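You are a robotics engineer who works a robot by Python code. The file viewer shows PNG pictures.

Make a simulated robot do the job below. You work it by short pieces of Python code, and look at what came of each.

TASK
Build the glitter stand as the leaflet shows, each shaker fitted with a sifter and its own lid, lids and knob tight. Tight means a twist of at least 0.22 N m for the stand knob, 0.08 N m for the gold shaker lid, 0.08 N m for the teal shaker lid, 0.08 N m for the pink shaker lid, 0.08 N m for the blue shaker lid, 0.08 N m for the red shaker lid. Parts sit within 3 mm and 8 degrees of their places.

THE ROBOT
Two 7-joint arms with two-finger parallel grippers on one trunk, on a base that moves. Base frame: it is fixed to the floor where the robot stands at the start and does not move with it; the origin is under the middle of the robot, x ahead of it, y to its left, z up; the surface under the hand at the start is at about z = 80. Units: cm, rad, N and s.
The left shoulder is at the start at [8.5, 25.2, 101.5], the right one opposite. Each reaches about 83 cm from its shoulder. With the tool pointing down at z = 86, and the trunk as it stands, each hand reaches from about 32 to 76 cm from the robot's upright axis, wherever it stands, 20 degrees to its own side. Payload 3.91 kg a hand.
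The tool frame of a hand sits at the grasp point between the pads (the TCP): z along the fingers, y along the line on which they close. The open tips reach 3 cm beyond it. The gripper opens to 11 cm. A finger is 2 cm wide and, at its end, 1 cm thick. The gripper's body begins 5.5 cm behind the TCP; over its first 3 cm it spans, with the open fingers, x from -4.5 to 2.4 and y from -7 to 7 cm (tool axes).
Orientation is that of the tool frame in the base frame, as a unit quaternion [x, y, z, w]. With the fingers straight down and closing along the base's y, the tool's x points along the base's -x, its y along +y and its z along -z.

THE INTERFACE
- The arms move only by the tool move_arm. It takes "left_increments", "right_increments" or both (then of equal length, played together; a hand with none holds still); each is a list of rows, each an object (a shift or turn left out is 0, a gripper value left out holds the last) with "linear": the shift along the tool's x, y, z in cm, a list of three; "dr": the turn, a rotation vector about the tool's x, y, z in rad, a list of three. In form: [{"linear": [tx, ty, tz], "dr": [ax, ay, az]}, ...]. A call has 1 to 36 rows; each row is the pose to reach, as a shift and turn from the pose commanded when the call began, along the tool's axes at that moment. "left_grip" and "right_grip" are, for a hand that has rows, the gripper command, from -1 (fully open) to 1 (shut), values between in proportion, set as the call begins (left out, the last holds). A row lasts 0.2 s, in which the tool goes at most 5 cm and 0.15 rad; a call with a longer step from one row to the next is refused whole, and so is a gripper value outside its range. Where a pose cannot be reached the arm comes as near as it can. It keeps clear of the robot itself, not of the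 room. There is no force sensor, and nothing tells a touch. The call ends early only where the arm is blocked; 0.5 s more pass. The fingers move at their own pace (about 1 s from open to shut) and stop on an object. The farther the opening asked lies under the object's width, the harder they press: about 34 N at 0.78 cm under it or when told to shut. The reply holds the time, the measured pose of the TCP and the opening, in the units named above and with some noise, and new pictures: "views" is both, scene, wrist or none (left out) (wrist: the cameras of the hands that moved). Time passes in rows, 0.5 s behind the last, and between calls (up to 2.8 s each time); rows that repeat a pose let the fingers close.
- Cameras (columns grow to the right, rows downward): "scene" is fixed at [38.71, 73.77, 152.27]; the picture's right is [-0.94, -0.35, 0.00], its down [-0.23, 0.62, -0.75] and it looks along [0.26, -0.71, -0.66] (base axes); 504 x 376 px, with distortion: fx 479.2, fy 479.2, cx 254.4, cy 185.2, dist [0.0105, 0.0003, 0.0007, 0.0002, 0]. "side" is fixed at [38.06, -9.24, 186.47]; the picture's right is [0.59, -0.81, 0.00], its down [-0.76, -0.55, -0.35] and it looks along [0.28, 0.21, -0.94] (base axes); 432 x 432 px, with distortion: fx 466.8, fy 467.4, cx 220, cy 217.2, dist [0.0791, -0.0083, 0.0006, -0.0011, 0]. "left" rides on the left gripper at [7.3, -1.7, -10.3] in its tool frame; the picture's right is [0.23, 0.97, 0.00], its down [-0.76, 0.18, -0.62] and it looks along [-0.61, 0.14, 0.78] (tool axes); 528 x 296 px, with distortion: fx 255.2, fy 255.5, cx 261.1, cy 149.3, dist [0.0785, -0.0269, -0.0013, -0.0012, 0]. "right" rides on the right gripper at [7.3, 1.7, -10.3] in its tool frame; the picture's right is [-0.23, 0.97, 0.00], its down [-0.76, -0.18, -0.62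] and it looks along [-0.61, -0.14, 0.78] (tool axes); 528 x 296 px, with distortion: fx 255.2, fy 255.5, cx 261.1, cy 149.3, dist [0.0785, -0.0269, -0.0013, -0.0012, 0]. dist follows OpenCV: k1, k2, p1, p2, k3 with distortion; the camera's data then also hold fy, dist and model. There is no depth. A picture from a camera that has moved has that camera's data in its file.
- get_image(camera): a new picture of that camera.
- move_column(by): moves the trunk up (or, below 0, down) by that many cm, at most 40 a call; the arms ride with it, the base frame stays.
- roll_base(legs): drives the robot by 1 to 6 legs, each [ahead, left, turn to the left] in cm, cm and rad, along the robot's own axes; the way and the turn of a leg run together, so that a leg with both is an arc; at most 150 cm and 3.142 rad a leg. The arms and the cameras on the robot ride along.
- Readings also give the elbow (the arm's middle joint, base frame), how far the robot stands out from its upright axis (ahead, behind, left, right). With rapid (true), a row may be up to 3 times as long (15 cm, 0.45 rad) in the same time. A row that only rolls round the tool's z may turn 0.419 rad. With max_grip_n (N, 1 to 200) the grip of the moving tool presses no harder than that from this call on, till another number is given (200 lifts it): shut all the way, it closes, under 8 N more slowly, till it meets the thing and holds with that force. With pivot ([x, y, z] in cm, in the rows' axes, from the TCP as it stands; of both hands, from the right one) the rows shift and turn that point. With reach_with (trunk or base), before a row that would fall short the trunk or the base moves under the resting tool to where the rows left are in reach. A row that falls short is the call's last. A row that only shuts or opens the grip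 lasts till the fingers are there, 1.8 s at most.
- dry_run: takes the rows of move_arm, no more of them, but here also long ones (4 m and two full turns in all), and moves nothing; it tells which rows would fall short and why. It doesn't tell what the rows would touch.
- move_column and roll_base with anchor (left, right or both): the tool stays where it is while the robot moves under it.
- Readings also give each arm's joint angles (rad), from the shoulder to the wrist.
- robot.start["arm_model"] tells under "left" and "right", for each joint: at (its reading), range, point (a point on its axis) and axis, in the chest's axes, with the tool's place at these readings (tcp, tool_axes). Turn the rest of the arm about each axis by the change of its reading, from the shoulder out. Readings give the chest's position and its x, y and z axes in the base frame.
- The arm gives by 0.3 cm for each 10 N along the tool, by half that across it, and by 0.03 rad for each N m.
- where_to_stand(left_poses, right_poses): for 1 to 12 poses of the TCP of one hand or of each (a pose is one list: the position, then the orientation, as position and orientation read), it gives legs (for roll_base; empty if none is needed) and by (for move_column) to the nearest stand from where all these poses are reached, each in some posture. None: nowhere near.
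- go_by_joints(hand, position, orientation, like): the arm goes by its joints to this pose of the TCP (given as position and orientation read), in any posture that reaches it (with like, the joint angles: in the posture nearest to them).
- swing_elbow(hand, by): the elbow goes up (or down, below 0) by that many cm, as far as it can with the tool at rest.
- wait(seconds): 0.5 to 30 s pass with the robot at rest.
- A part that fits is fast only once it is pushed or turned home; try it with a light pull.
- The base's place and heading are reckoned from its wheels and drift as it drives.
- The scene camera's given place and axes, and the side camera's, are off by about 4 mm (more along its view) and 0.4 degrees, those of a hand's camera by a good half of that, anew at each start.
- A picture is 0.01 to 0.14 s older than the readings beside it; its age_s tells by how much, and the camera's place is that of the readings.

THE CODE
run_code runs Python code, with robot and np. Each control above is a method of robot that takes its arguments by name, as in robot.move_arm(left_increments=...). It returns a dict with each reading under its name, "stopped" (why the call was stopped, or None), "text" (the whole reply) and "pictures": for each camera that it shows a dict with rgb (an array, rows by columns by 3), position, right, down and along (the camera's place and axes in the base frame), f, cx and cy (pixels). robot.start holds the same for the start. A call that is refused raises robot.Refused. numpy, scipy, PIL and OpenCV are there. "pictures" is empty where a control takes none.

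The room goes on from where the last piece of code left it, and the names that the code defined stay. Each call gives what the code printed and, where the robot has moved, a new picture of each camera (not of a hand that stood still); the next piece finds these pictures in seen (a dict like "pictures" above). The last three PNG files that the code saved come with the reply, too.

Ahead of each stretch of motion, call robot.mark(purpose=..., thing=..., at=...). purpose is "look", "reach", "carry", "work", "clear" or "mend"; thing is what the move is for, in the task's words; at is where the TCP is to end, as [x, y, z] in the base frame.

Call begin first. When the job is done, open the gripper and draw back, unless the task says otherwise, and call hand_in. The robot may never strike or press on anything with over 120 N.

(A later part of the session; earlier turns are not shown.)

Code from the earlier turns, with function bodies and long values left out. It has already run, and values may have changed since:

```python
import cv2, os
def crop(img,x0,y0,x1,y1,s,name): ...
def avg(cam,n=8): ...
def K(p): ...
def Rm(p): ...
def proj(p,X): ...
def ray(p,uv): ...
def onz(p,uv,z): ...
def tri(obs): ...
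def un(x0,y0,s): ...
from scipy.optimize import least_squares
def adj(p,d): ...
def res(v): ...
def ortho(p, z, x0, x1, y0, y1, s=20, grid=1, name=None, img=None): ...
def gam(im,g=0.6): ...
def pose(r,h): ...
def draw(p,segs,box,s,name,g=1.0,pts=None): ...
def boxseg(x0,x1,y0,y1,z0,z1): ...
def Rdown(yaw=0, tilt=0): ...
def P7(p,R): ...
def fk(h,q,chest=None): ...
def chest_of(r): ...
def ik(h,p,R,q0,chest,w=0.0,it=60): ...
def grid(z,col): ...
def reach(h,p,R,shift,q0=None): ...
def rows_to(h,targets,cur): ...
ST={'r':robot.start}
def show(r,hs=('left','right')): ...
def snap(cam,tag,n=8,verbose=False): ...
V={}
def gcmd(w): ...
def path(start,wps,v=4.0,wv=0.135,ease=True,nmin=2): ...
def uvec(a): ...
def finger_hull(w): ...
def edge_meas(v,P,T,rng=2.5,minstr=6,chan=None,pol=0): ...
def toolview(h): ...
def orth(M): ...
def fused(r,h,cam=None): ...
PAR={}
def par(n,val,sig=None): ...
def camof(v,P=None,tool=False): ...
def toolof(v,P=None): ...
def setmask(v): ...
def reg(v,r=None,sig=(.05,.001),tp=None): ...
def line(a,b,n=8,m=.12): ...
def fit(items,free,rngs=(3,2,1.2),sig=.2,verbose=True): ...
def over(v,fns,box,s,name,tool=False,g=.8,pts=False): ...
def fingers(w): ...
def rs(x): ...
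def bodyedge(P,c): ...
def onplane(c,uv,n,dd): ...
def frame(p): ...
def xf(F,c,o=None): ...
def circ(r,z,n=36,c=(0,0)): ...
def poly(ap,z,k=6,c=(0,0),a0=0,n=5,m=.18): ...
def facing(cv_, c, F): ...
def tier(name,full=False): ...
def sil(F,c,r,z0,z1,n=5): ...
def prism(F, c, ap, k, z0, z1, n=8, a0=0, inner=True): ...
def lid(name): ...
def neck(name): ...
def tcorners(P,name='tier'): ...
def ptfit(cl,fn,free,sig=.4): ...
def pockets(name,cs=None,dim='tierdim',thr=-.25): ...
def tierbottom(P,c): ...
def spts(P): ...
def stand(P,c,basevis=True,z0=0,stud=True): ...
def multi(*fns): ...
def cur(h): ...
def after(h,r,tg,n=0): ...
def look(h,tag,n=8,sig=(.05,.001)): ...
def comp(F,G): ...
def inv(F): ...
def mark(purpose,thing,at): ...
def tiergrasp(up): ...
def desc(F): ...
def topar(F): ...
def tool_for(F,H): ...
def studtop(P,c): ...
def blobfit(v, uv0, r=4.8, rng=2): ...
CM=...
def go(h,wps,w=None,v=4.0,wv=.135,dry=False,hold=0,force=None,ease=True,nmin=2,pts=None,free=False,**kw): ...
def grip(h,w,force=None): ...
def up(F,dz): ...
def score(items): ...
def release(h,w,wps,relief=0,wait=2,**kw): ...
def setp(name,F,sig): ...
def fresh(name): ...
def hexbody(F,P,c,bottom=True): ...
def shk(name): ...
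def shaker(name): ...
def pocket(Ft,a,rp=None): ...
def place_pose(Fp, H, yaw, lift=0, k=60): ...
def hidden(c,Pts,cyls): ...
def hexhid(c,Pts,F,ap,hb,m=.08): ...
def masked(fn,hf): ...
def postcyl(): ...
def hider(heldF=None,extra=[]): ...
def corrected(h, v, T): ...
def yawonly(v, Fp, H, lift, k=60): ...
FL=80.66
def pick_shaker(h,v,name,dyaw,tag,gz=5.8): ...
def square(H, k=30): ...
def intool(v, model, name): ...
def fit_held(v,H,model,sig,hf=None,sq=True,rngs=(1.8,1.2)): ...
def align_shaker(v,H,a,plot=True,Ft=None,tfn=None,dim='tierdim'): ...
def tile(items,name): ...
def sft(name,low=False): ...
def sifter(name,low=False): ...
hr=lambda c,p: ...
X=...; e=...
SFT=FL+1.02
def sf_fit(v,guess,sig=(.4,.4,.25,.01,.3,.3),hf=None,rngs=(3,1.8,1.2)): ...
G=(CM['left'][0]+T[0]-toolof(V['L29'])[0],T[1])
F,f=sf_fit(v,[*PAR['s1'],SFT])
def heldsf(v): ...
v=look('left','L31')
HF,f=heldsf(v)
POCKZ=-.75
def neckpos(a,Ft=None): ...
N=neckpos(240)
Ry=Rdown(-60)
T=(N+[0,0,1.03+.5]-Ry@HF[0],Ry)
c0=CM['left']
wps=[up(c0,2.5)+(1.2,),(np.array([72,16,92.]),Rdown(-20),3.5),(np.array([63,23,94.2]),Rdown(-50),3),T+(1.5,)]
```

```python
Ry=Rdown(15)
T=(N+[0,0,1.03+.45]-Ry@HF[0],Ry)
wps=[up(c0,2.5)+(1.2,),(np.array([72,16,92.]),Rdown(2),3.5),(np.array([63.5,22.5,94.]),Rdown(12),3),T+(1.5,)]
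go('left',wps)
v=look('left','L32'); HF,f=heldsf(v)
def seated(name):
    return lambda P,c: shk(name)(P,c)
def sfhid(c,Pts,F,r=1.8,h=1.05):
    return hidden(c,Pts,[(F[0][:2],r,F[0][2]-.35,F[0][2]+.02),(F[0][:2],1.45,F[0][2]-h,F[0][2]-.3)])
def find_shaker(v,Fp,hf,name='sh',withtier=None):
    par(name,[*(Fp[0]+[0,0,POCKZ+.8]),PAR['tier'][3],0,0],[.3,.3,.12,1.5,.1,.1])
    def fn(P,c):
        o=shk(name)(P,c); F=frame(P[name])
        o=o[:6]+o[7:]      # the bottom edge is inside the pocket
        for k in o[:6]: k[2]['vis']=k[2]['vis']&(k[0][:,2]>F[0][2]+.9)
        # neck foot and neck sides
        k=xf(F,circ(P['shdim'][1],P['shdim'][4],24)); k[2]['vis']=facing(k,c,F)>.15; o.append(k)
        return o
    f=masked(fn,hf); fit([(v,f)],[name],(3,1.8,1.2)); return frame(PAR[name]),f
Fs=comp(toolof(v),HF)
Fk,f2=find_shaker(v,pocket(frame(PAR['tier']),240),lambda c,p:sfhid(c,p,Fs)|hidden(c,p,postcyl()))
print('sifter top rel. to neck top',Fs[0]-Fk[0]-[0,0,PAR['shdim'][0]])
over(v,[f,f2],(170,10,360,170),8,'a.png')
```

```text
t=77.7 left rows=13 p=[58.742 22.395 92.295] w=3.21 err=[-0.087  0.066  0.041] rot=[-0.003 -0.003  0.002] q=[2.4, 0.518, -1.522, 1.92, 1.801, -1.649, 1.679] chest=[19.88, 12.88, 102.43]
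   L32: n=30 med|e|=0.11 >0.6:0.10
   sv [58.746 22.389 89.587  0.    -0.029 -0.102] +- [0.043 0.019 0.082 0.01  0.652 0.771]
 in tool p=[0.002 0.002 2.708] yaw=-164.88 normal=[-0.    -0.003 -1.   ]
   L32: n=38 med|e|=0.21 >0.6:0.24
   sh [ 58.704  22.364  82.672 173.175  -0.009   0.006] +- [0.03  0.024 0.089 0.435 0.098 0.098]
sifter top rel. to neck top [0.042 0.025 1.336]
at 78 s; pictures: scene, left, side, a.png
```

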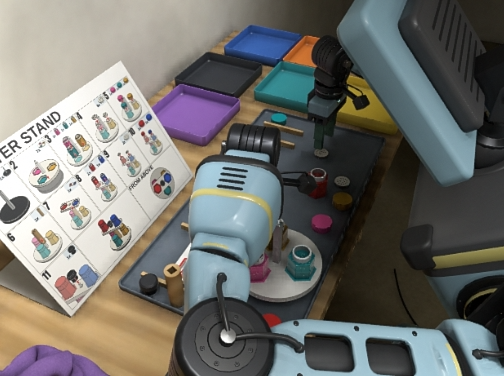

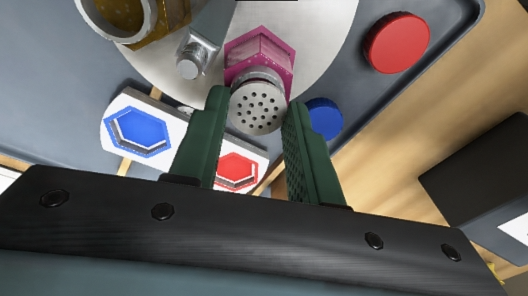

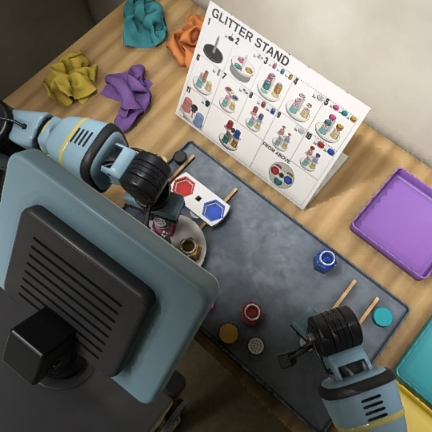

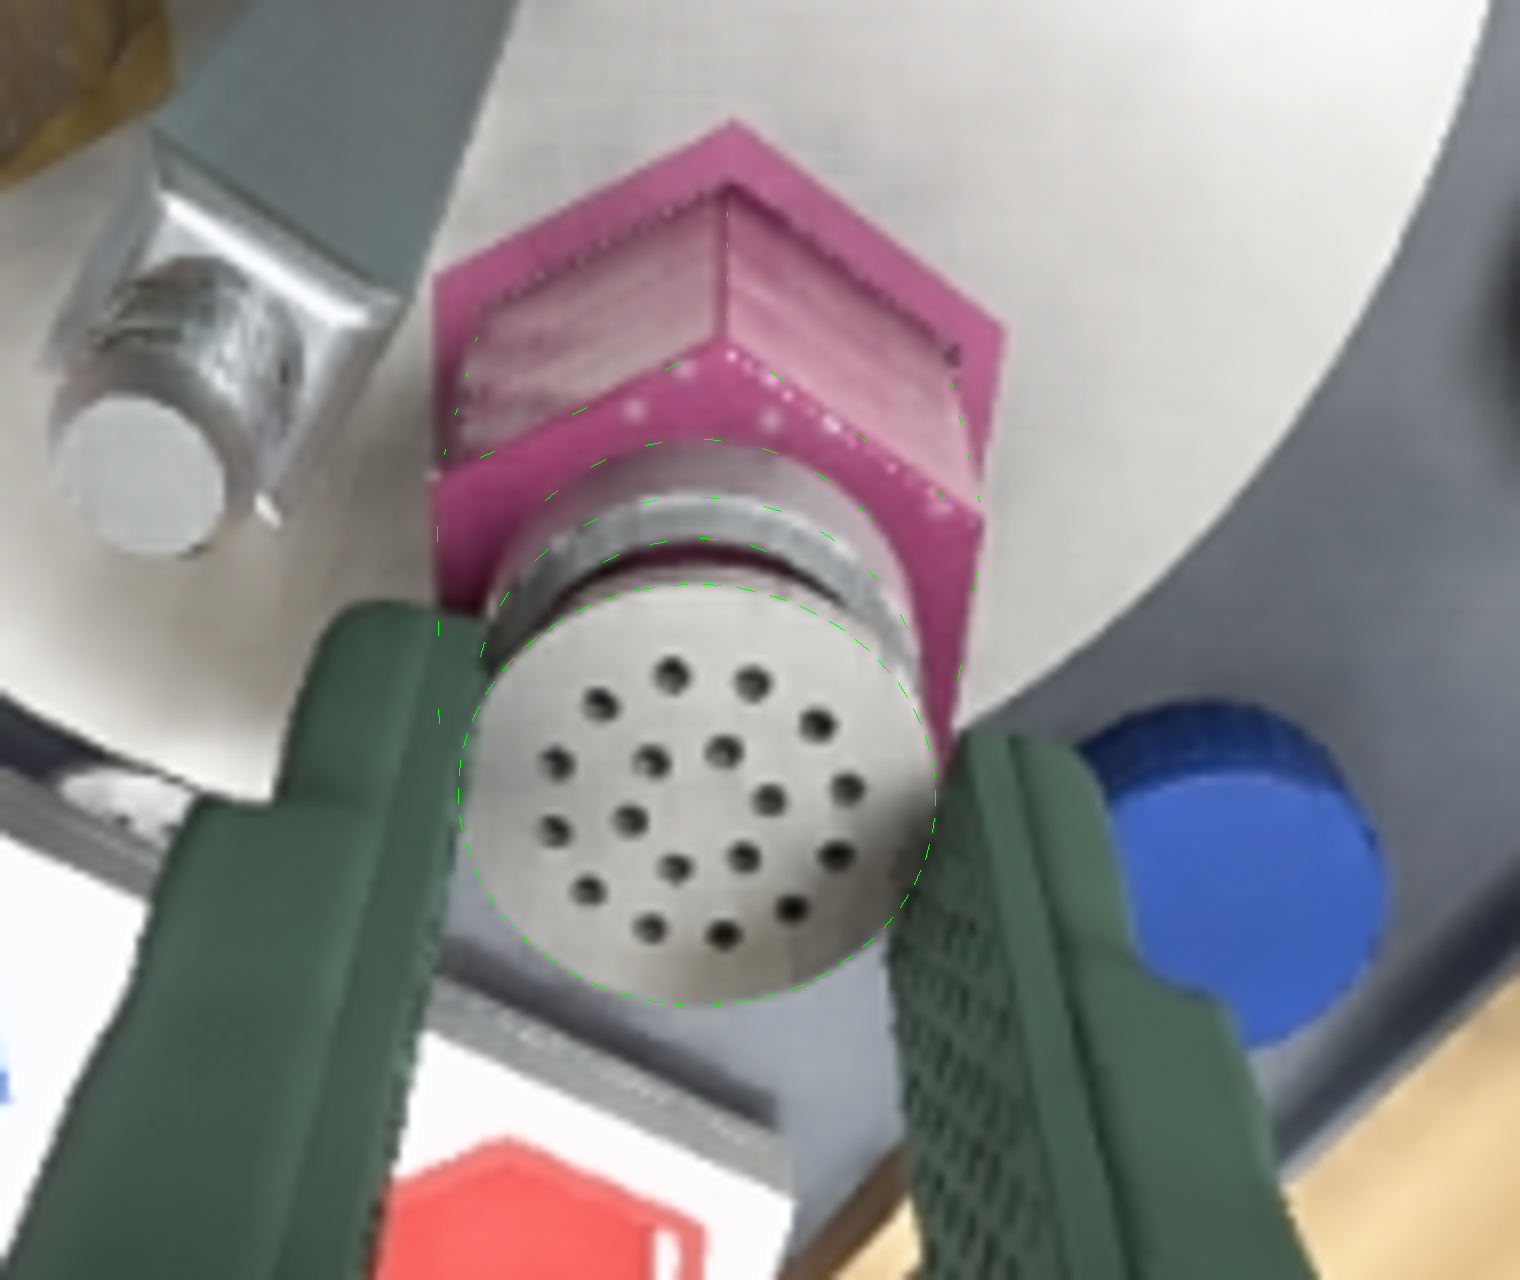

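```python
from scipy.ndimage import label, center_of_mass, minimum_filter, gaussian_filter
def holes(v,F):
    c=camof(v); g=v['f32'].mean(2); lin=(g/255.)**1.0
    poly_=proj(c,circ(1.35,0,24)[0]@F[1].T+F[0]); m=np.zeros(g.shape,np.uint8); cv2.fillConvexPoly(m,np.round(poly_).astype(np.int32),1)
    bg=cv2.morphologyEx(lin,cv2.MORPH_CLOSE,cv2.getStructuringElement(cv2.MORPH_ELLIPSE,(7,7)))
    dk=np.clip(1-lin/np.maximum(bg,1e-3),0,1); s=gaussian_filter(dk,.8)
    pk=(s==-minimum_filter(-s,5))&(m>0)&(s>.12); out=[]
    for y,x in zip(*np.nonzero(pk)):
        cx,cy=float(x),float(y)
        Y,X=np.mgrid[y-4:y+5,x-4:x+5]; w0=dk[y-4:y+5,x-4:x+5]
        # outline of the hole: clip the darkness so that the shading inside does not count
        w1=np.clip(w0/(w0.max()*.6),0,1)
        for _ in range(4):
            w=w1*(np.hypot(X-cx,Y-cy)<3.3); cx,cy=(w*X).sum()/w.sum(),(w*Y).sum()/w.sum()
        out.append((cx,cy))
    return np.array(out)
def hole_pose(v,F,rr=None,tilt=1.0):
    uv=holes(v,F); c=camof(v); q=onz(c,uv,F[0][2])[:,:2]; q0=q.mean(0); d_=q-q0; rad=np.linalg.norm(d_,axis=1); ang=np.arctan2(d_[:,1],d_[:,0])
    outer=rad>.8; n=np.where(outer,12,6)
    ph=[np.angle(np.exp(1j*k*ang[n==k]).sum())/k for k in(12,6)]
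    p0=np.where(outer,ph[0],ph[1]); idx=np.round((ang-p0)*n/(2*np.pi))
    def rs(x):
        r1,r2=(x[7:9] if rr is None else rr); G=frame([*x[:3],0,x[3],x[4]])
        a=np.where(outer,x[5],x[6])+idx*2*np.pi/n; R_=np.where(outer,r1,r2)
        X=np.c_[R_*np.cos(a),R_*np.sin(a),0*a]@G[1].T+G[0]
        return np.r_[((proj(c,X)-uv)/.1).ravel(),x[3:5]/tilt,(x[2]-F[0][2])/(.002 if rr is None else .3),(x[7:9]-[1.05,.52])/10]
    s=least_squares(rs,[*q0,F[0][2],0,0,*ph,1.05,.52],loss='soft_l1')
    print(f'  holes n={len(uv)} rms={.1*np.sqrt(np.mean(s.fun[:2*len(uv)]**2)):.3f}',s.x[:5],s.x[7:9] if rr is None else '')
    return frame([*s.x[:3],0,s.x[3],s.x[4]]),s.x[7:9]
RRs=[]
for t,g in(('L30',[76.31,11.3,81.666]),('L29',[*PAR['s1'],SFT]),('R22',[*PAR['s3'],SFT])):
    F_,_=sf_fit(V[t],g); F_,rr=hole_pose(V[t],F_,tilt=.1); RRs.append(rr)
RR=np.mean(RRs,0); print(RR)
for t in('L31','L32'):
    g=toolof(V[t]); F_,_=hole_pose(V[t],(g[0]+g[1]@[0.04,0,2.62],np.eye(3)),RR); print(t,desc(comp(inv(g),F_)))
```

```text
L30: n=46 med|e|=0.06 >0.6:0.07
   sv [76.311 11.3   81.666  0.    -0.013 -0.015] +- [0.021 0.006 0.035 0.01  0.276 0.273]
  holes n=18 rms=0.071 [76.301 11.302 81.666 -0.024  0.006] [1.052 0.501]
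   L29: n=47 med|e|=0.07 >0.6:0.00
   sv [76.384 11.176 81.709 -0.    -0.048  0.029] +- [0.021 0.006 0.046 0.01  0.287 0.286]
  holes n=18 rms=0.074 [76.379 11.177 81.709 -0.009 -0.009] [1.051 0.5  ]
   R22: n=48 med|e|=0.10 >0.6:0.02
   sv [ 57.153 -18.527  81.593  -0.     -0.002   0.021] +- [0.021 0.011 0.048 0.01  0.286 0.287]
  holes n=18 rms=0.069 [ 57.152 -18.525  81.593  -0.014  -0.006] [1.052 0.503]
[1.052 0.501]
  holes n=18 rms=0.093 [76.249 11.288 81.68  -0.206  0.224] 
L31 p=[0.076 0.    2.596] yaw=175.90 normal=[-0.005  0.004 -1.   ]
  holes n=18 rms=0.051 [58.696 22.379 89.67   0.25  -0.204] 
L32 p=[0.054 0.006 2.625] yaw=-164.88 normal=[ 0.003 -0.007 -1.   ]
at 78 s; pictures: none, as the robot has not moved
```

```python
def heldsf(v,g0=[0.03,0,2.62]):
    g=toolof(v); F_,_=hole_pose(v,(g[0]+g[1]@g0,np.eye(3)),RR); H=comp(inv(g),F_); print(' sifter in tool',H[0],H[1][:,2]); return H,F_
def seated_model(Fp):
    def fn(P,c):
        F=comp(Fp(P),frame([*P['so'][:2],P['so'][2]+POCKZ+.8,P['so'][3]])); o=shk('_')({**P,'_':topar(F)},c)
        o=o[:6]+o[7:]
        for k in o[:6]: k[2]['vis']=k[2]['vis']&(k[0][:,2]>F[0][2]+.9)
        k=xf(F,circ(P['shdim'][1],P['shdim'][4],24)); k[2]['vis']=facing(k,c,F)>.15; o.append(k)
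        return o
    return fn
def find_neck(v,a,hf,upper=False,zs=.04,plot=None):
    par('so',[0,0,0,0],[.04,.04,zs,1.])
    if upper:
        par('tv',PAR['utier'],[.4,.4,.2,3,.3,.3]); tf=utier('tv'); Fp=lambda P: pocket(frame(P['tv']),a)
        own=lambda c,p: hexhid(c,p,pocket(frame(PAR['tv']),a),2.1,4.5,.12)|uhid(c,p,a)
        ft=masked(tf,lambda c,p:hf(c,p)|own(c,p)); fs=masked(seated_model(Fp),hf)
    else:
        par('tv',PAR['tier'],[.4,.4,.2,3,.1,.1]); Fp=lambda P: pocket(frame(P['tv']),a)
        ft=masked(tier('tv'),lambda c,p:hf(c,p)|hider()(c,p)); fs=masked(seated_model(Fp),lambda c,p:hf(c,p)|hidden(c,p,postcyl()))
    fit([(v,ft)],['tv'],(3,1.8),verbose=False)
    fit([(v,ft),(v,fs)],['tv','so'],(1.8,1.2))
    F=comp(Fp(PAR),frame([*PAR['so'][:2],PAR['so'][2]+POCKZ+.8+PAR['shdim'][0],0]))
    if plot: over(v,[ft,fs],(100,0,440,200),4,plot)
    return F
HF,Fs=heldsf(v)
Nk=find_neck(v,240,lambda c,p:sfhid(c,p,Fs),plot='a.png'); rel=Fs[0]-Nk[0]; print('rel',rel)
assert np.abs(rel[:2]).max()<.2
mark('work','sifter in the pink shaker',CM['left'][0]-[0,0,rel[2]-.3])
T1=(CM['left'][0]-[rel[0],rel[1],rel[2]-1.15],CM['left'][1]); T2=up(T1,-.85)
go('left',[T1+(.15,),T2+(.25,)],ease=False)
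v=look('left','L33'); HF,Fs=heldsf(v)
Nk=find_neck(v,240,lambda c,p:sfhid(c,p,Fs),plot='a.png'); rel=Fs[0]-Nk[0]; print('rel',rel)
crop(v['rgb'],200,20,320,150,10,'b.png')
```

```text
holes n=18 rms=0.051 [58.696 22.379 89.67   0.25  -0.204] 
 sifter in tool [0.054 0.006 2.625] [ 0.003 -0.007 -1.   ]
   L32: n=24 med|e|=0.04 >0.6:0.00
   L32: n=37 med|e|=0.24 >0.6:0.24
   tv [ 55.775  18.516  83.502 173.346  -0.012   0.008] +- [0.017 0.011 0.029 0.235 0.095 0.096]
   so [-0.035  0.01   0.011 -0.113] +- [0.017 0.017 0.036 0.428]
rel [0.024 0.031 1.327]
t=78.8 left rows=5 p=[58.794 22.436 91.349] w=3.21 err=[-0.01   0.138  0.122] rot=[-0.002 -0.003  0.003] q=[2.384, 0.522, -1.531, 1.927, 1.782, -1.639, 1.682] chest=[19.88, 12.89, 102.43]
  holes n=18 rms=0.049 [58.751 22.424 88.719  0.328 -0.21 ] 
 sifter in tool [0.051 0.007 2.63 ] [ 0.003 -0.008 -1.   ]
   L33: n=22 med|e|=0.03 >0.6:0.00
   L33: n=32 med|e|=0.21 >0.6:0.41
   tv [ 55.822  18.545  83.489 173.409  -0.005   0.013] +- [0.017 0.011 0.029 0.239 0.096 0.097]
   so [-0.028  0.006  0.015 -0.118] +- [0.016 0.018 0.036 0.432]
rel [0.044 0.038 0.385]
at 79 s; pictures: scene, left, side, a.png, b.png
```

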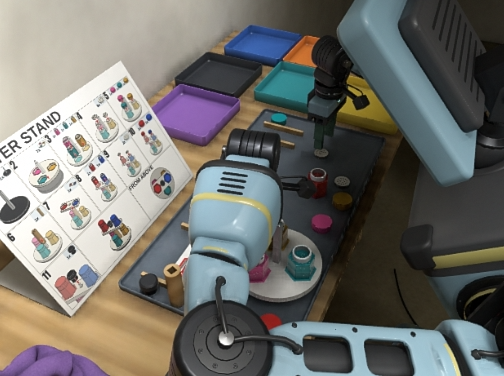

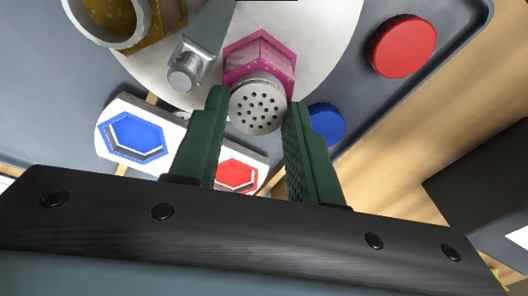

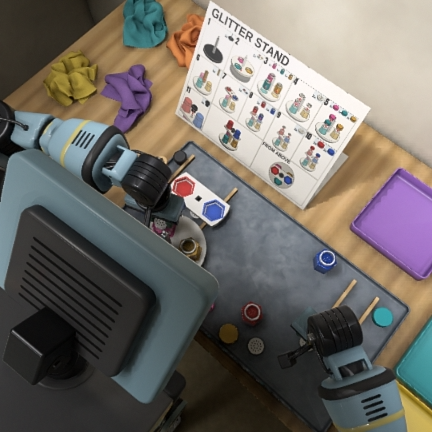

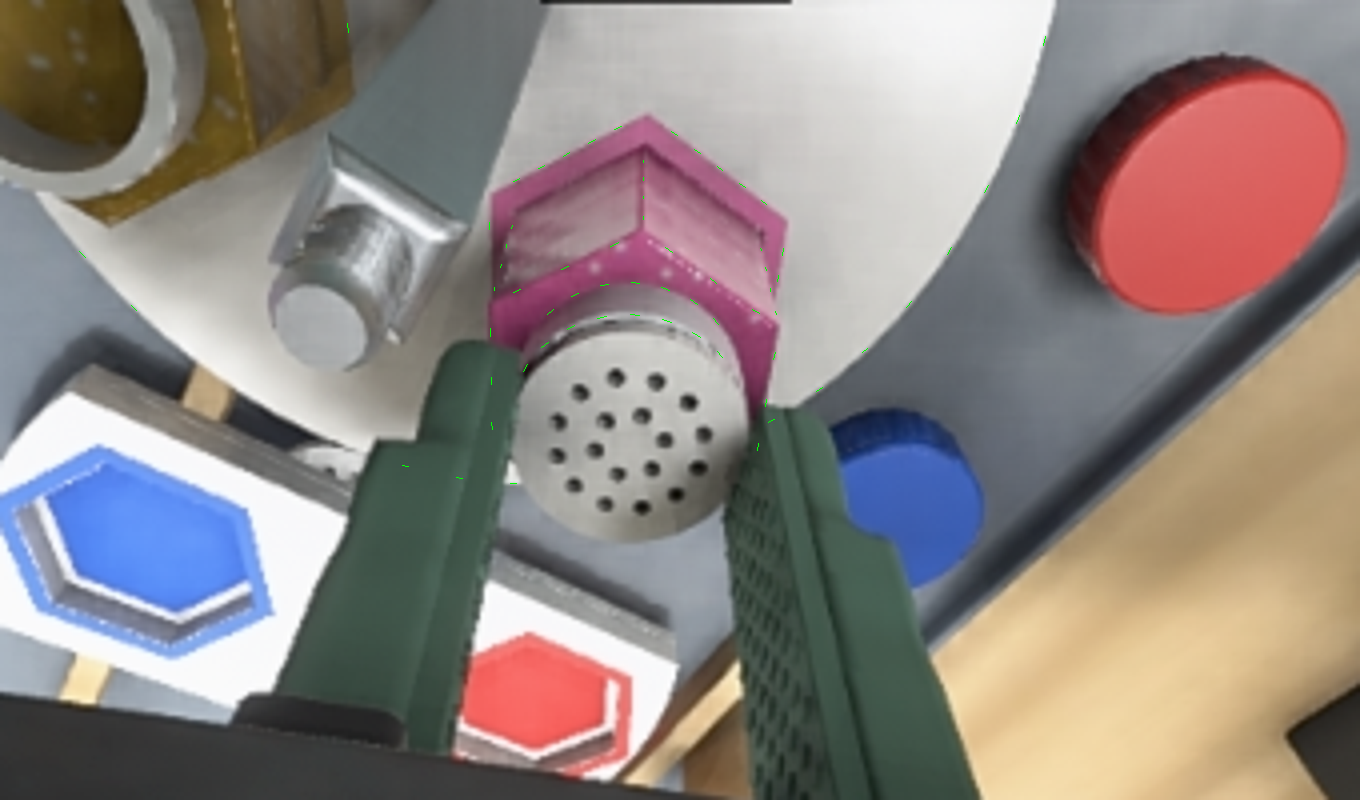

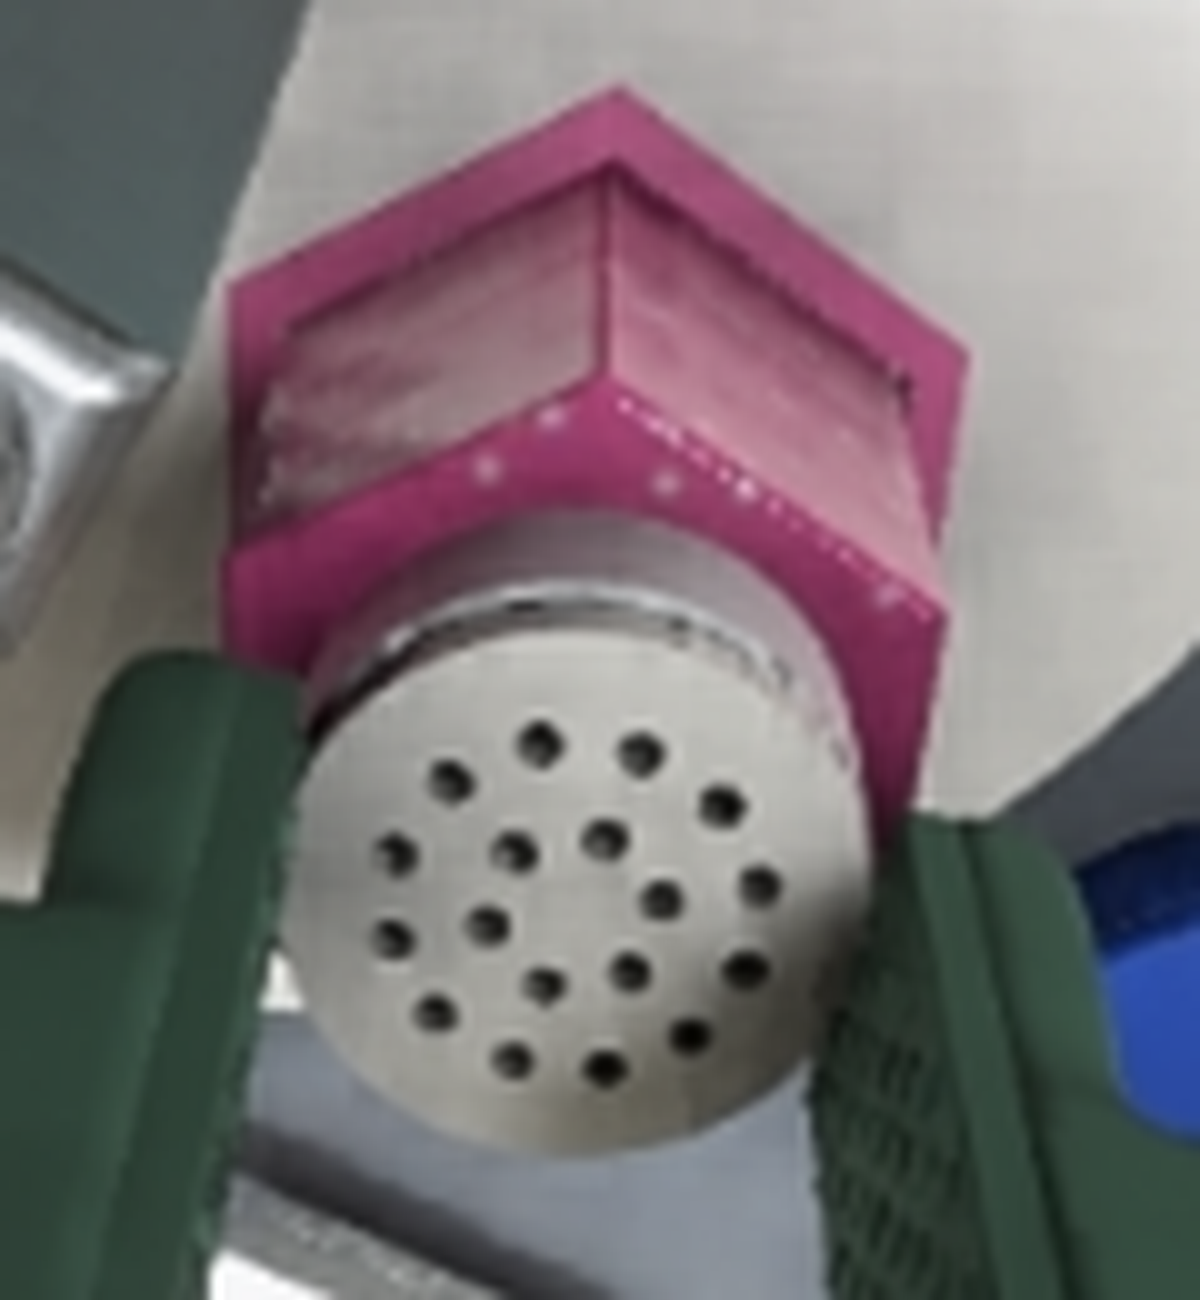

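```python
Tb=CM['left']
go('left',[up(Tb,-.5)],v=.25,ease=False,hold=1)
v=look('left','L34'); HF,Fs=heldsf(v)
Nk=find_neck(v,240,lambda c,p:sfhid(c,p,Fs)); rel=Fs[0]-Nk[0]; print('rel',rel,'above tier',Fs[0][2]-PAR['tv'][2])
crop(v['rgb'],200,20,320,150,8,'a.png')
go('left',[up(Tb,.3)],v=.3,ease=False)
v=look('left','L35'); HF,Fs=heldsf(v)
Nk=find_neck(v,240,lambda c,p:sfhid(c,p,Fs),zs=.4); rel=Fs[0]-Nk[0]; print('rel',rel,'above tier',Fs[0][2]-PAR['tv'][2])
crop(v['rgb'],200,20,320,150,8,'b.png')
```

```text
t=79.6 left rows=3 p=[58.808 22.457 91.313] w=3.21 err=[0.003 0.158 0.586] rot=[-0.002 -0.006  0.004] q=[2.382, 0.522, -1.531, 1.929, 1.778, -1.637, 1.684] chest=[19.89, 13.0, 102.42]
  holes n=18 rms=0.056 [58.771 22.443 88.685  0.289 -0.362] 
 sifter in tool [0.052 0.007 2.628] [ 0.002 -0.007 -1.   ]
   L34: n=22 med|e|=0.04 >0.6:0.00
   L34: n=33 med|e|=0.17 >0.6:0.36
   tv [ 55.848  18.565  83.471 173.393  -0.007   0.013] +- [0.017 0.011 0.028 0.236 0.095 0.096]
   so [-0.02   0.014  0.016 -0.132] +- [0.016 0.018 0.036 0.428]
rel [0.045 0.046 0.368] above tier 5.21344218916019
t=80.7 left rows=3 p=[58.976 22.33  91.59 ] w=3.21 err=[0.171 0.032 0.063] rot=[-0.003 -0.004  0.003] q=[2.395, 0.522, -1.543, 1.927, 1.789, -1.628, 1.681] chest=[19.86, 13.0, 102.51]
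  holes n=18 rms=0.053 [58.932 22.316 88.962  0.28  -0.241] 
 sifter in tool [0.053 0.007 2.627] [ 0.003 -0.007 -1.   ]
   L35: n=23 med|e|=0.05 >0.6:0.00
   L35: n=30 med|e|=0.34 >0.6:0.17
   tv [ 56.013  18.441  83.462 173.376   0.027   0.   ] +- [0.017 0.01  0.027 0.241 0.094 0.097]
   so [-0.013  0.025  0.045 -0.304] +- [0.023 0.021 0.079 0.442]
rel [0.05  0.056 0.623] above tier 5.50044330653985
at 81 s; pictures: scene, side, a.png, b.png
```

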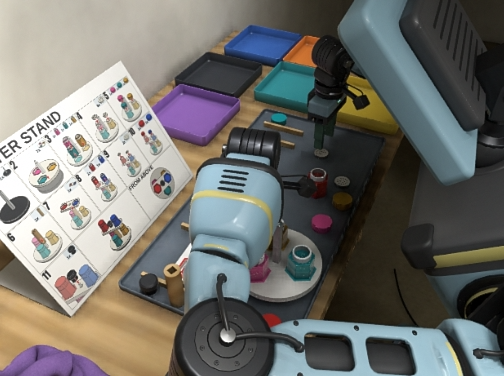

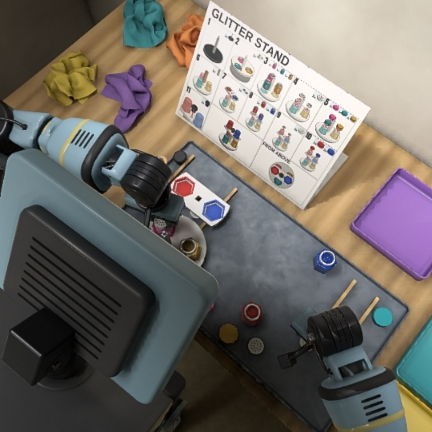

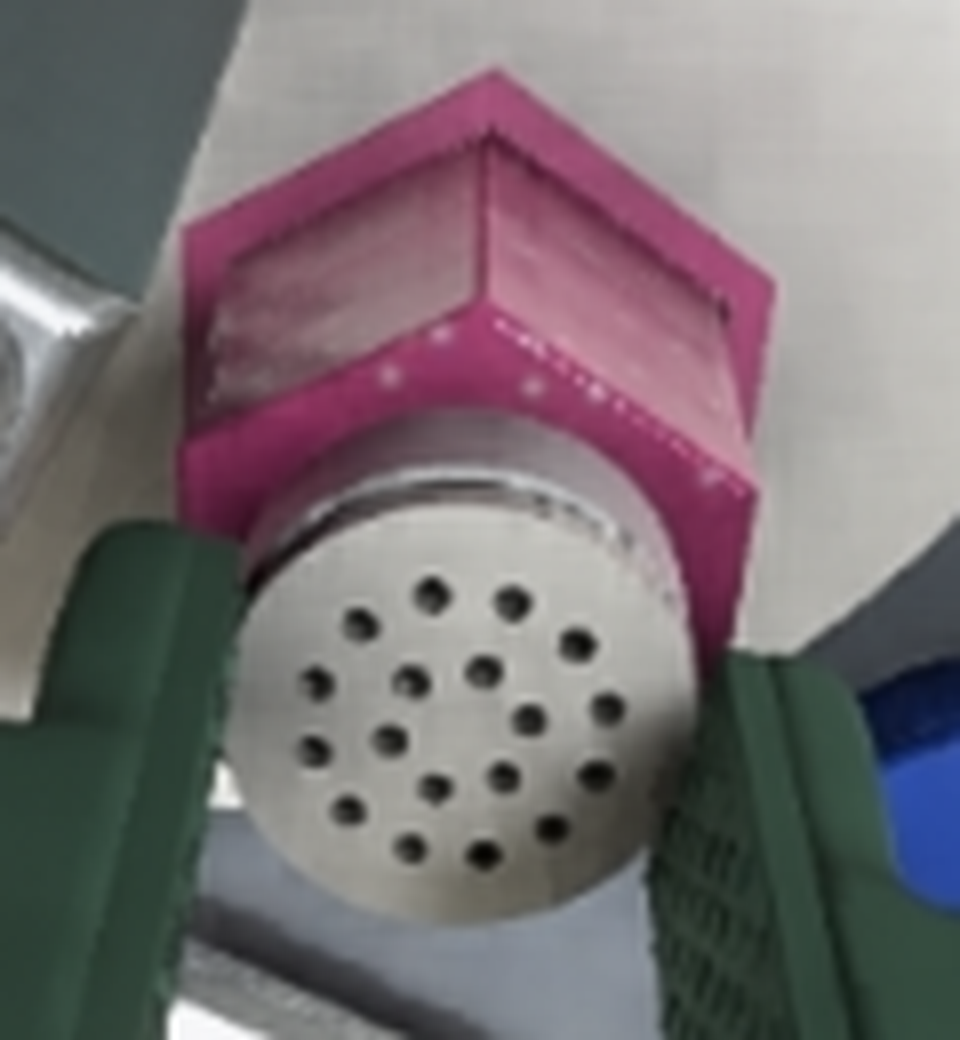

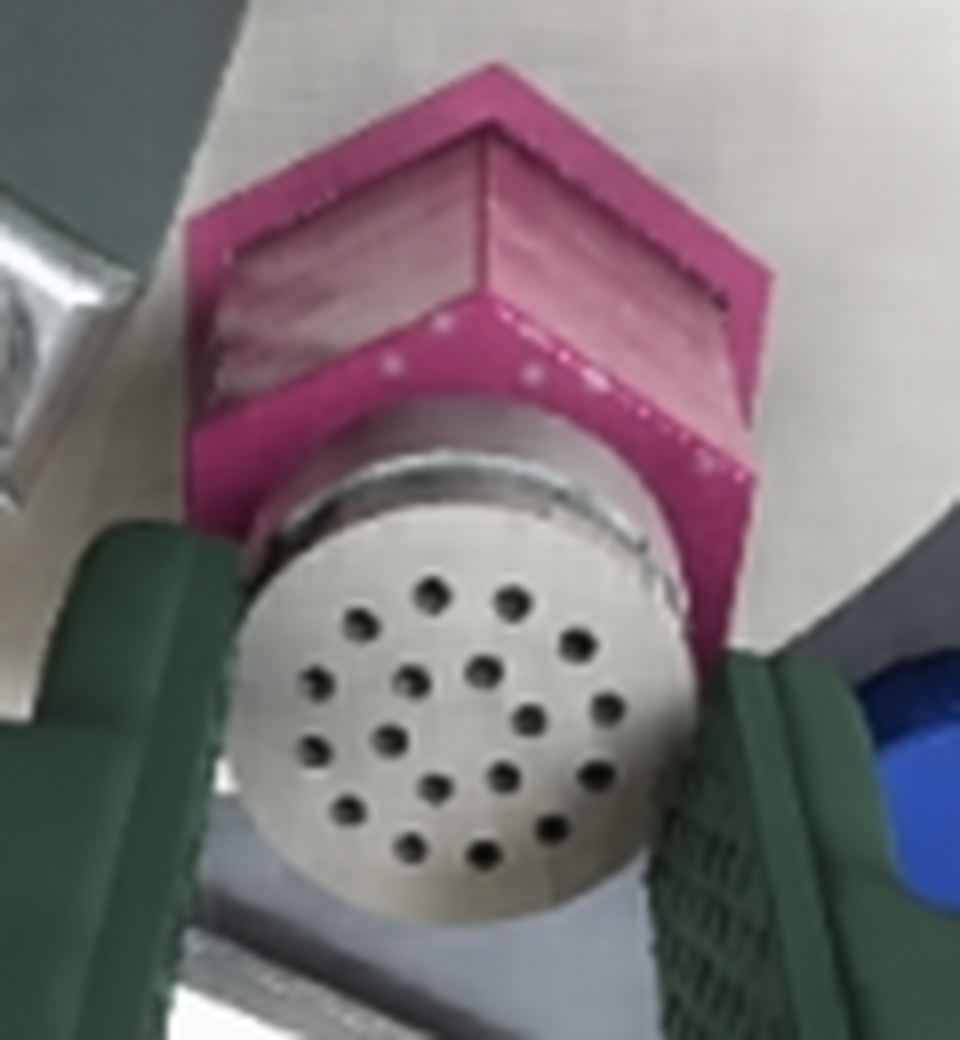

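```python
go('left',[up(Tb,-.05)],v=.3,ease=False)
release('left',4.1,[up(Tb,.9)],wait=2,v=.6)
v=look('left','L36')
def sf_on(v,a,upper=False,zs=.04):
    Ft=frame(PAR['utier' if upper else 'tier']); g=neckpos(a,Ft)+[0,0,.35]
    Fs,_=hole_pose(v,(g,np.eye(3)),RR); Fs,_=hole_pose(v,Fs,RR)
    Nk=find_neck(v,a,lambda c,p:sfhid(c,p,Fs),upper,zs); rel=Fs[0]-Nk[0]
    print('rel',rel,'above tier',Fs[0][2]-PAR['tv'][2],'tilt',Fs[1][:2,2]); return Fs,Nk
Fs,Nk=sf_on(v,240)
crop(v['rgb'],200,15,320,145,9,'a.png')
```

```text
t=81.4 left rows=2 p=[58.832 22.358 91.343] w=3.21 err=[0.027 0.06  0.166] rot=[-0.003 -0.003  0.003] q=[2.391, 0.522, -1.545, 1.93, 1.785, -1.627, 1.682] chest=[19.87, 13.0, 102.5]
t=83.2 left rows=6 p=[58.792 22.323 92.177] w=4.1 err=[-0.013  0.025  0.049] rot=[-0.003 -0.005  0.003] q=[2.403, 0.52, -1.532, 1.923, 1.801, -1.641, 1.681] chest=[19.88, 13.0, 102.49]
  holes n=18 rms=0.053 [58.752 22.24  88.57   0.025 -0.185] 
  holes n=18 rms=0.053 [58.752 22.24  88.57   0.024 -0.182] 
   L36: n=24 med|e|=0.05 >0.6:0.00
   L36: n=27 med|e|=0.13 >0.6:0.15
   tv [ 55.912  18.429  83.448 173.449  -0.011  -0.009] +- [0.018 0.011 0.03  0.245 0.095 0.096]
   so [-0.004  0.002  0.002 -0.553] +- [0.017 0.018 0.037 0.435]
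rel [-0.018 -0.038  0.29 ] above tier 5.122155138465956 tilt [-0.003 -0.   ]
at 83 s; pictures: scene, left, side, a.png
```

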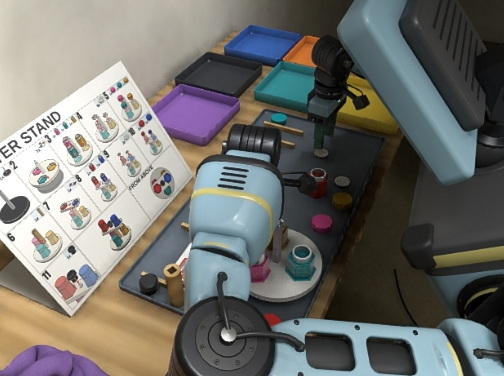

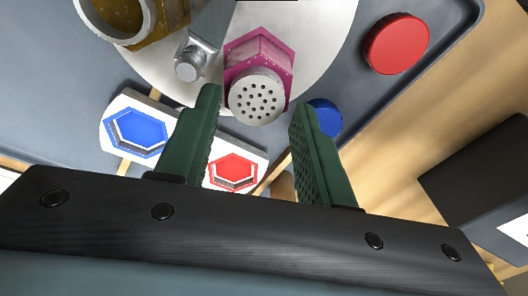

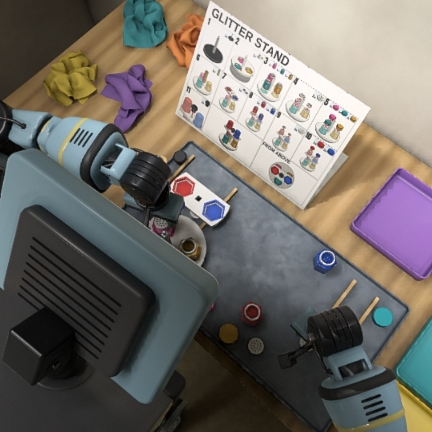

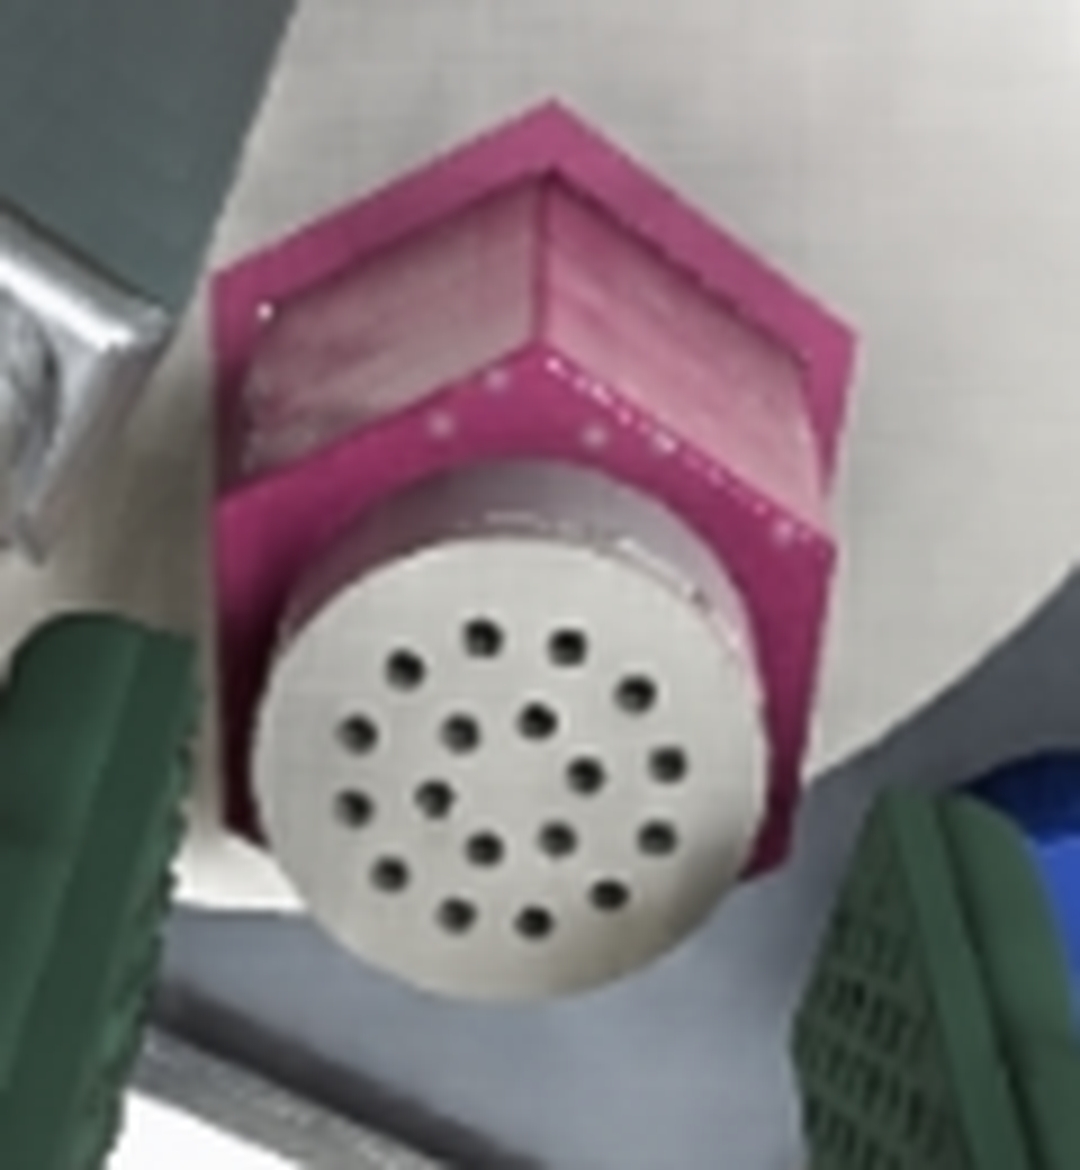

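```python
g=toolof(v); gap=(g[0][2]-3)-Fs[0][2]; print('gap',gap)
c0=CM['left']; Tc=(c0[0]+np.r_[(Fs[0]-g[0])[:2],-gap],c0[1])   # tips touch the sifter's top
grip('left',1.8)
go('left',[up(Tc,0)+(.5,),up(Tc,-.7)+(.35,)],ease=False,hold=1)
print(ST['r']['left_position'])
go('left',[up(Tc,.4)],v=.6,ease=False)
grip('left',4.0)
go('left',[up(Tc,-.22)],v=.4,ease=False)
v=look('left','L37'); Fs,Nk=sf_on(v,240); print('in tool',comp(inv(toolof(v)),Fs)[0])
```

```text
gap 0.6065132095007186
t=84.8 left rows=1 p=[58.792 22.32  92.18 ] w=1.8 err=[-0.013  0.022  0.053] rot=[-0.003 -0.005  0.003] q=[2.403, 0.52, -1.532, 1.923, 1.801, -1.641, 1.681] chest=[19.88, 13.01, 102.49]
t=85.9 left rows=5 p=[58.713 22.37  91.495] w=1.8 err=[-0.052  0.155  0.674] rot=[-0.002 -0.006  0.003] q=[2.389, 0.52, -1.536, 1.93, 1.785, -1.634, 1.686] chest=[19.72, 13.12, 102.72]
[58.79, 22.28, 91.56]
t=86.7 left rows=2 p=[58.631 22.29  91.894] w=1.8 err=[-0.133  0.075 -0.026] rot=[-0.001 -0.003  0.002] q=[2.395, 0.518, -1.531, 1.927, 1.794, -1.641, 1.684] chest=[20.0, 13.12, 102.5]
t=87.2 left rows=1 p=[58.625 22.29  91.898] w=4.0 err=[-0.139  0.075 -0.023] rot=[-0.001 -0.003  0.002] q=[2.395, 0.518, -1.531, 1.927, 1.794, -1.641, 1.684] chest=[20.01, 13.12, 102.5]
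t=87.9 left rows=2 p=[58.762 22.255 91.234] w=4.0 err=[-0.003  0.04  -0.066] rot=[-0.001 -0.002  0.002] q=[2.384, 0.52, -1.536, 1.932, 1.782, -1.634, 1.688] chest=[20.01, 13.13, 102.5]
  holes n=18 rms=0.050 [58.828 22.234 88.524  0.264 -0.127] 
  holes n=18 rms=0.050 [58.828 22.235 88.524  0.264 -0.128] 
   L37: n=20 med|e|=0.05 >0.6:0.00
   L37: n=29 med|e|=0.15 >0.6:0.31
   tv [ 55.937  18.438  83.419 173.255   0.008   0.011] +- [0.02  0.011 0.03  0.269 0.095 0.096]
   so [-0.011  0.021  0.008 -0.449] +- [0.017 0.019 0.036 0.438]
rel [ 0.014 -0.021  0.266] above tier 5.104224989564358 tilt [-0.002 -0.005]
in tool [-0.053 -0.033  2.711]
at 88 s; pictures: scene, left, side
```

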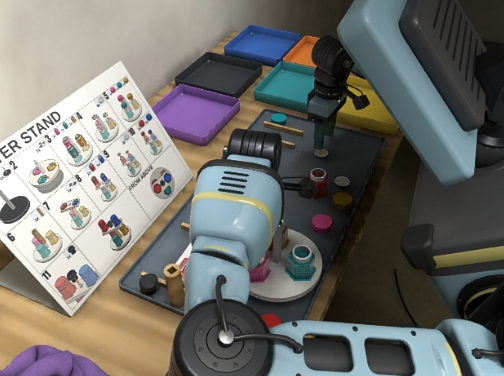

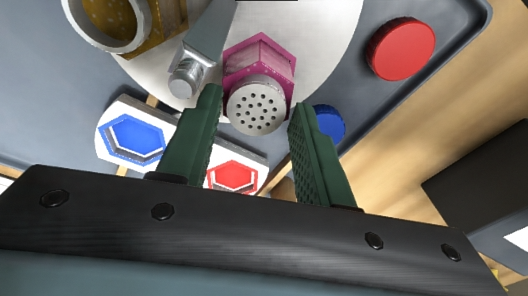

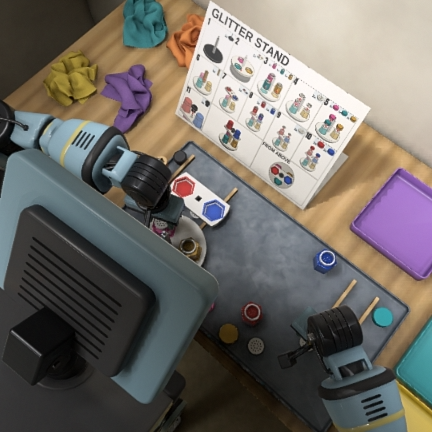

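```python
go('left',None,pts=[up(CM['left'],.09)])
grip('left',0,8)
v0=look('left','L38'); Fs,Nk=sf_on(v0,240); print('in tool',comp(inv(toolof(v0)),Fs)[0])
Tb=CM['left']
go('left',[up(Tb,.32)],v=.2,ease=False)
v=look('left','L39'); Fs,Nk=sf_on(v,240,zs=.4); print('in tool',comp(inv(toolof(v)),Fs)[0])
crop(np.hstack([v0['rgb'][15:145,205:315],v['rgb'][15:145,205:315]]),0,0,220,130,7,'a.png')
```

```text
t=88.4 left rows=1 p=[58.773 22.321 91.302] w=4.0 err=[ 0.008  0.106 -0.089] rot=[-0.    -0.003  0.004] q=[2.386, 0.52, -1.536, 1.932, 1.784, -1.634, 1.688] chest=[20.01, 13.13, 102.5]
t=89.4 left rows=1 p=[58.772 22.321 91.315] w=3.28 err=[ 0.008  0.106 -0.075] rot=[-0.    -0.003  0.004] q=[2.386, 0.52, -1.536, 1.932, 1.784, -1.634, 1.688] chest=[20.01, 13.13, 102.5]
  holes n=18 rms=0.065 [58.816 22.333 88.509  0.53   0.059] 
  holes n=18 rms=0.065 [58.816 22.333 88.509  0.531  0.058] 
   L38: n=21 med|e|=0.05 >0.6:0.00
   L38: n=29 med|e|=0.14 >0.6:0.14
   tv [ 55.955  18.506  83.369 173.313   0.017   0.017] +- [0.017 0.011 0.03  0.249 0.095 0.097]
   so [-0.017  0.018  0.01  -0.236] +- [0.017 0.018 0.036 0.444]
rel [-0.02   0.005  0.299] above tier 5.1397976349461345 tilt [ 0.001 -0.009]
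in tool [-0.037  0.004  2.807]
t=90.1 left rows=2 p=[58.628 22.247 91.763] w=3.28 err=[-0.136  0.032  0.052] rot=[-0.001 -0.003  0.004] q=[2.389, 0.52, -1.531, 1.929, 1.789, -1.639, 1.688] chest=[20.01, 13.13, 102.5]
  holes n=18 rms=0.071 [58.669 22.256 88.961  0.478  0.03 ] 
  holes n=18 rms=0.071 [58.668 22.256 88.964  0.469  0.049] 
   L39: n=23 med|e|=0.03 >0.6:0.00
   L39: n=24 med|e|=0.20 >0.6:0.21
   tv [ 55.785  18.416  83.509 173.241   0.007  -0.002] +- [0.019 0.01  0.028 0.258 0.096 0.097]
   so [-0.015  0.04   0.112 -0.171] +- [0.026 0.024 0.087 0.479]
rel [0.003 0.042 0.512] above tier 5.45522893454438 tilt [ 0.001 -0.008]
in tool [-0.033  0.004  2.799]
at 90 s; pictures: scene, left, side, a.png
```

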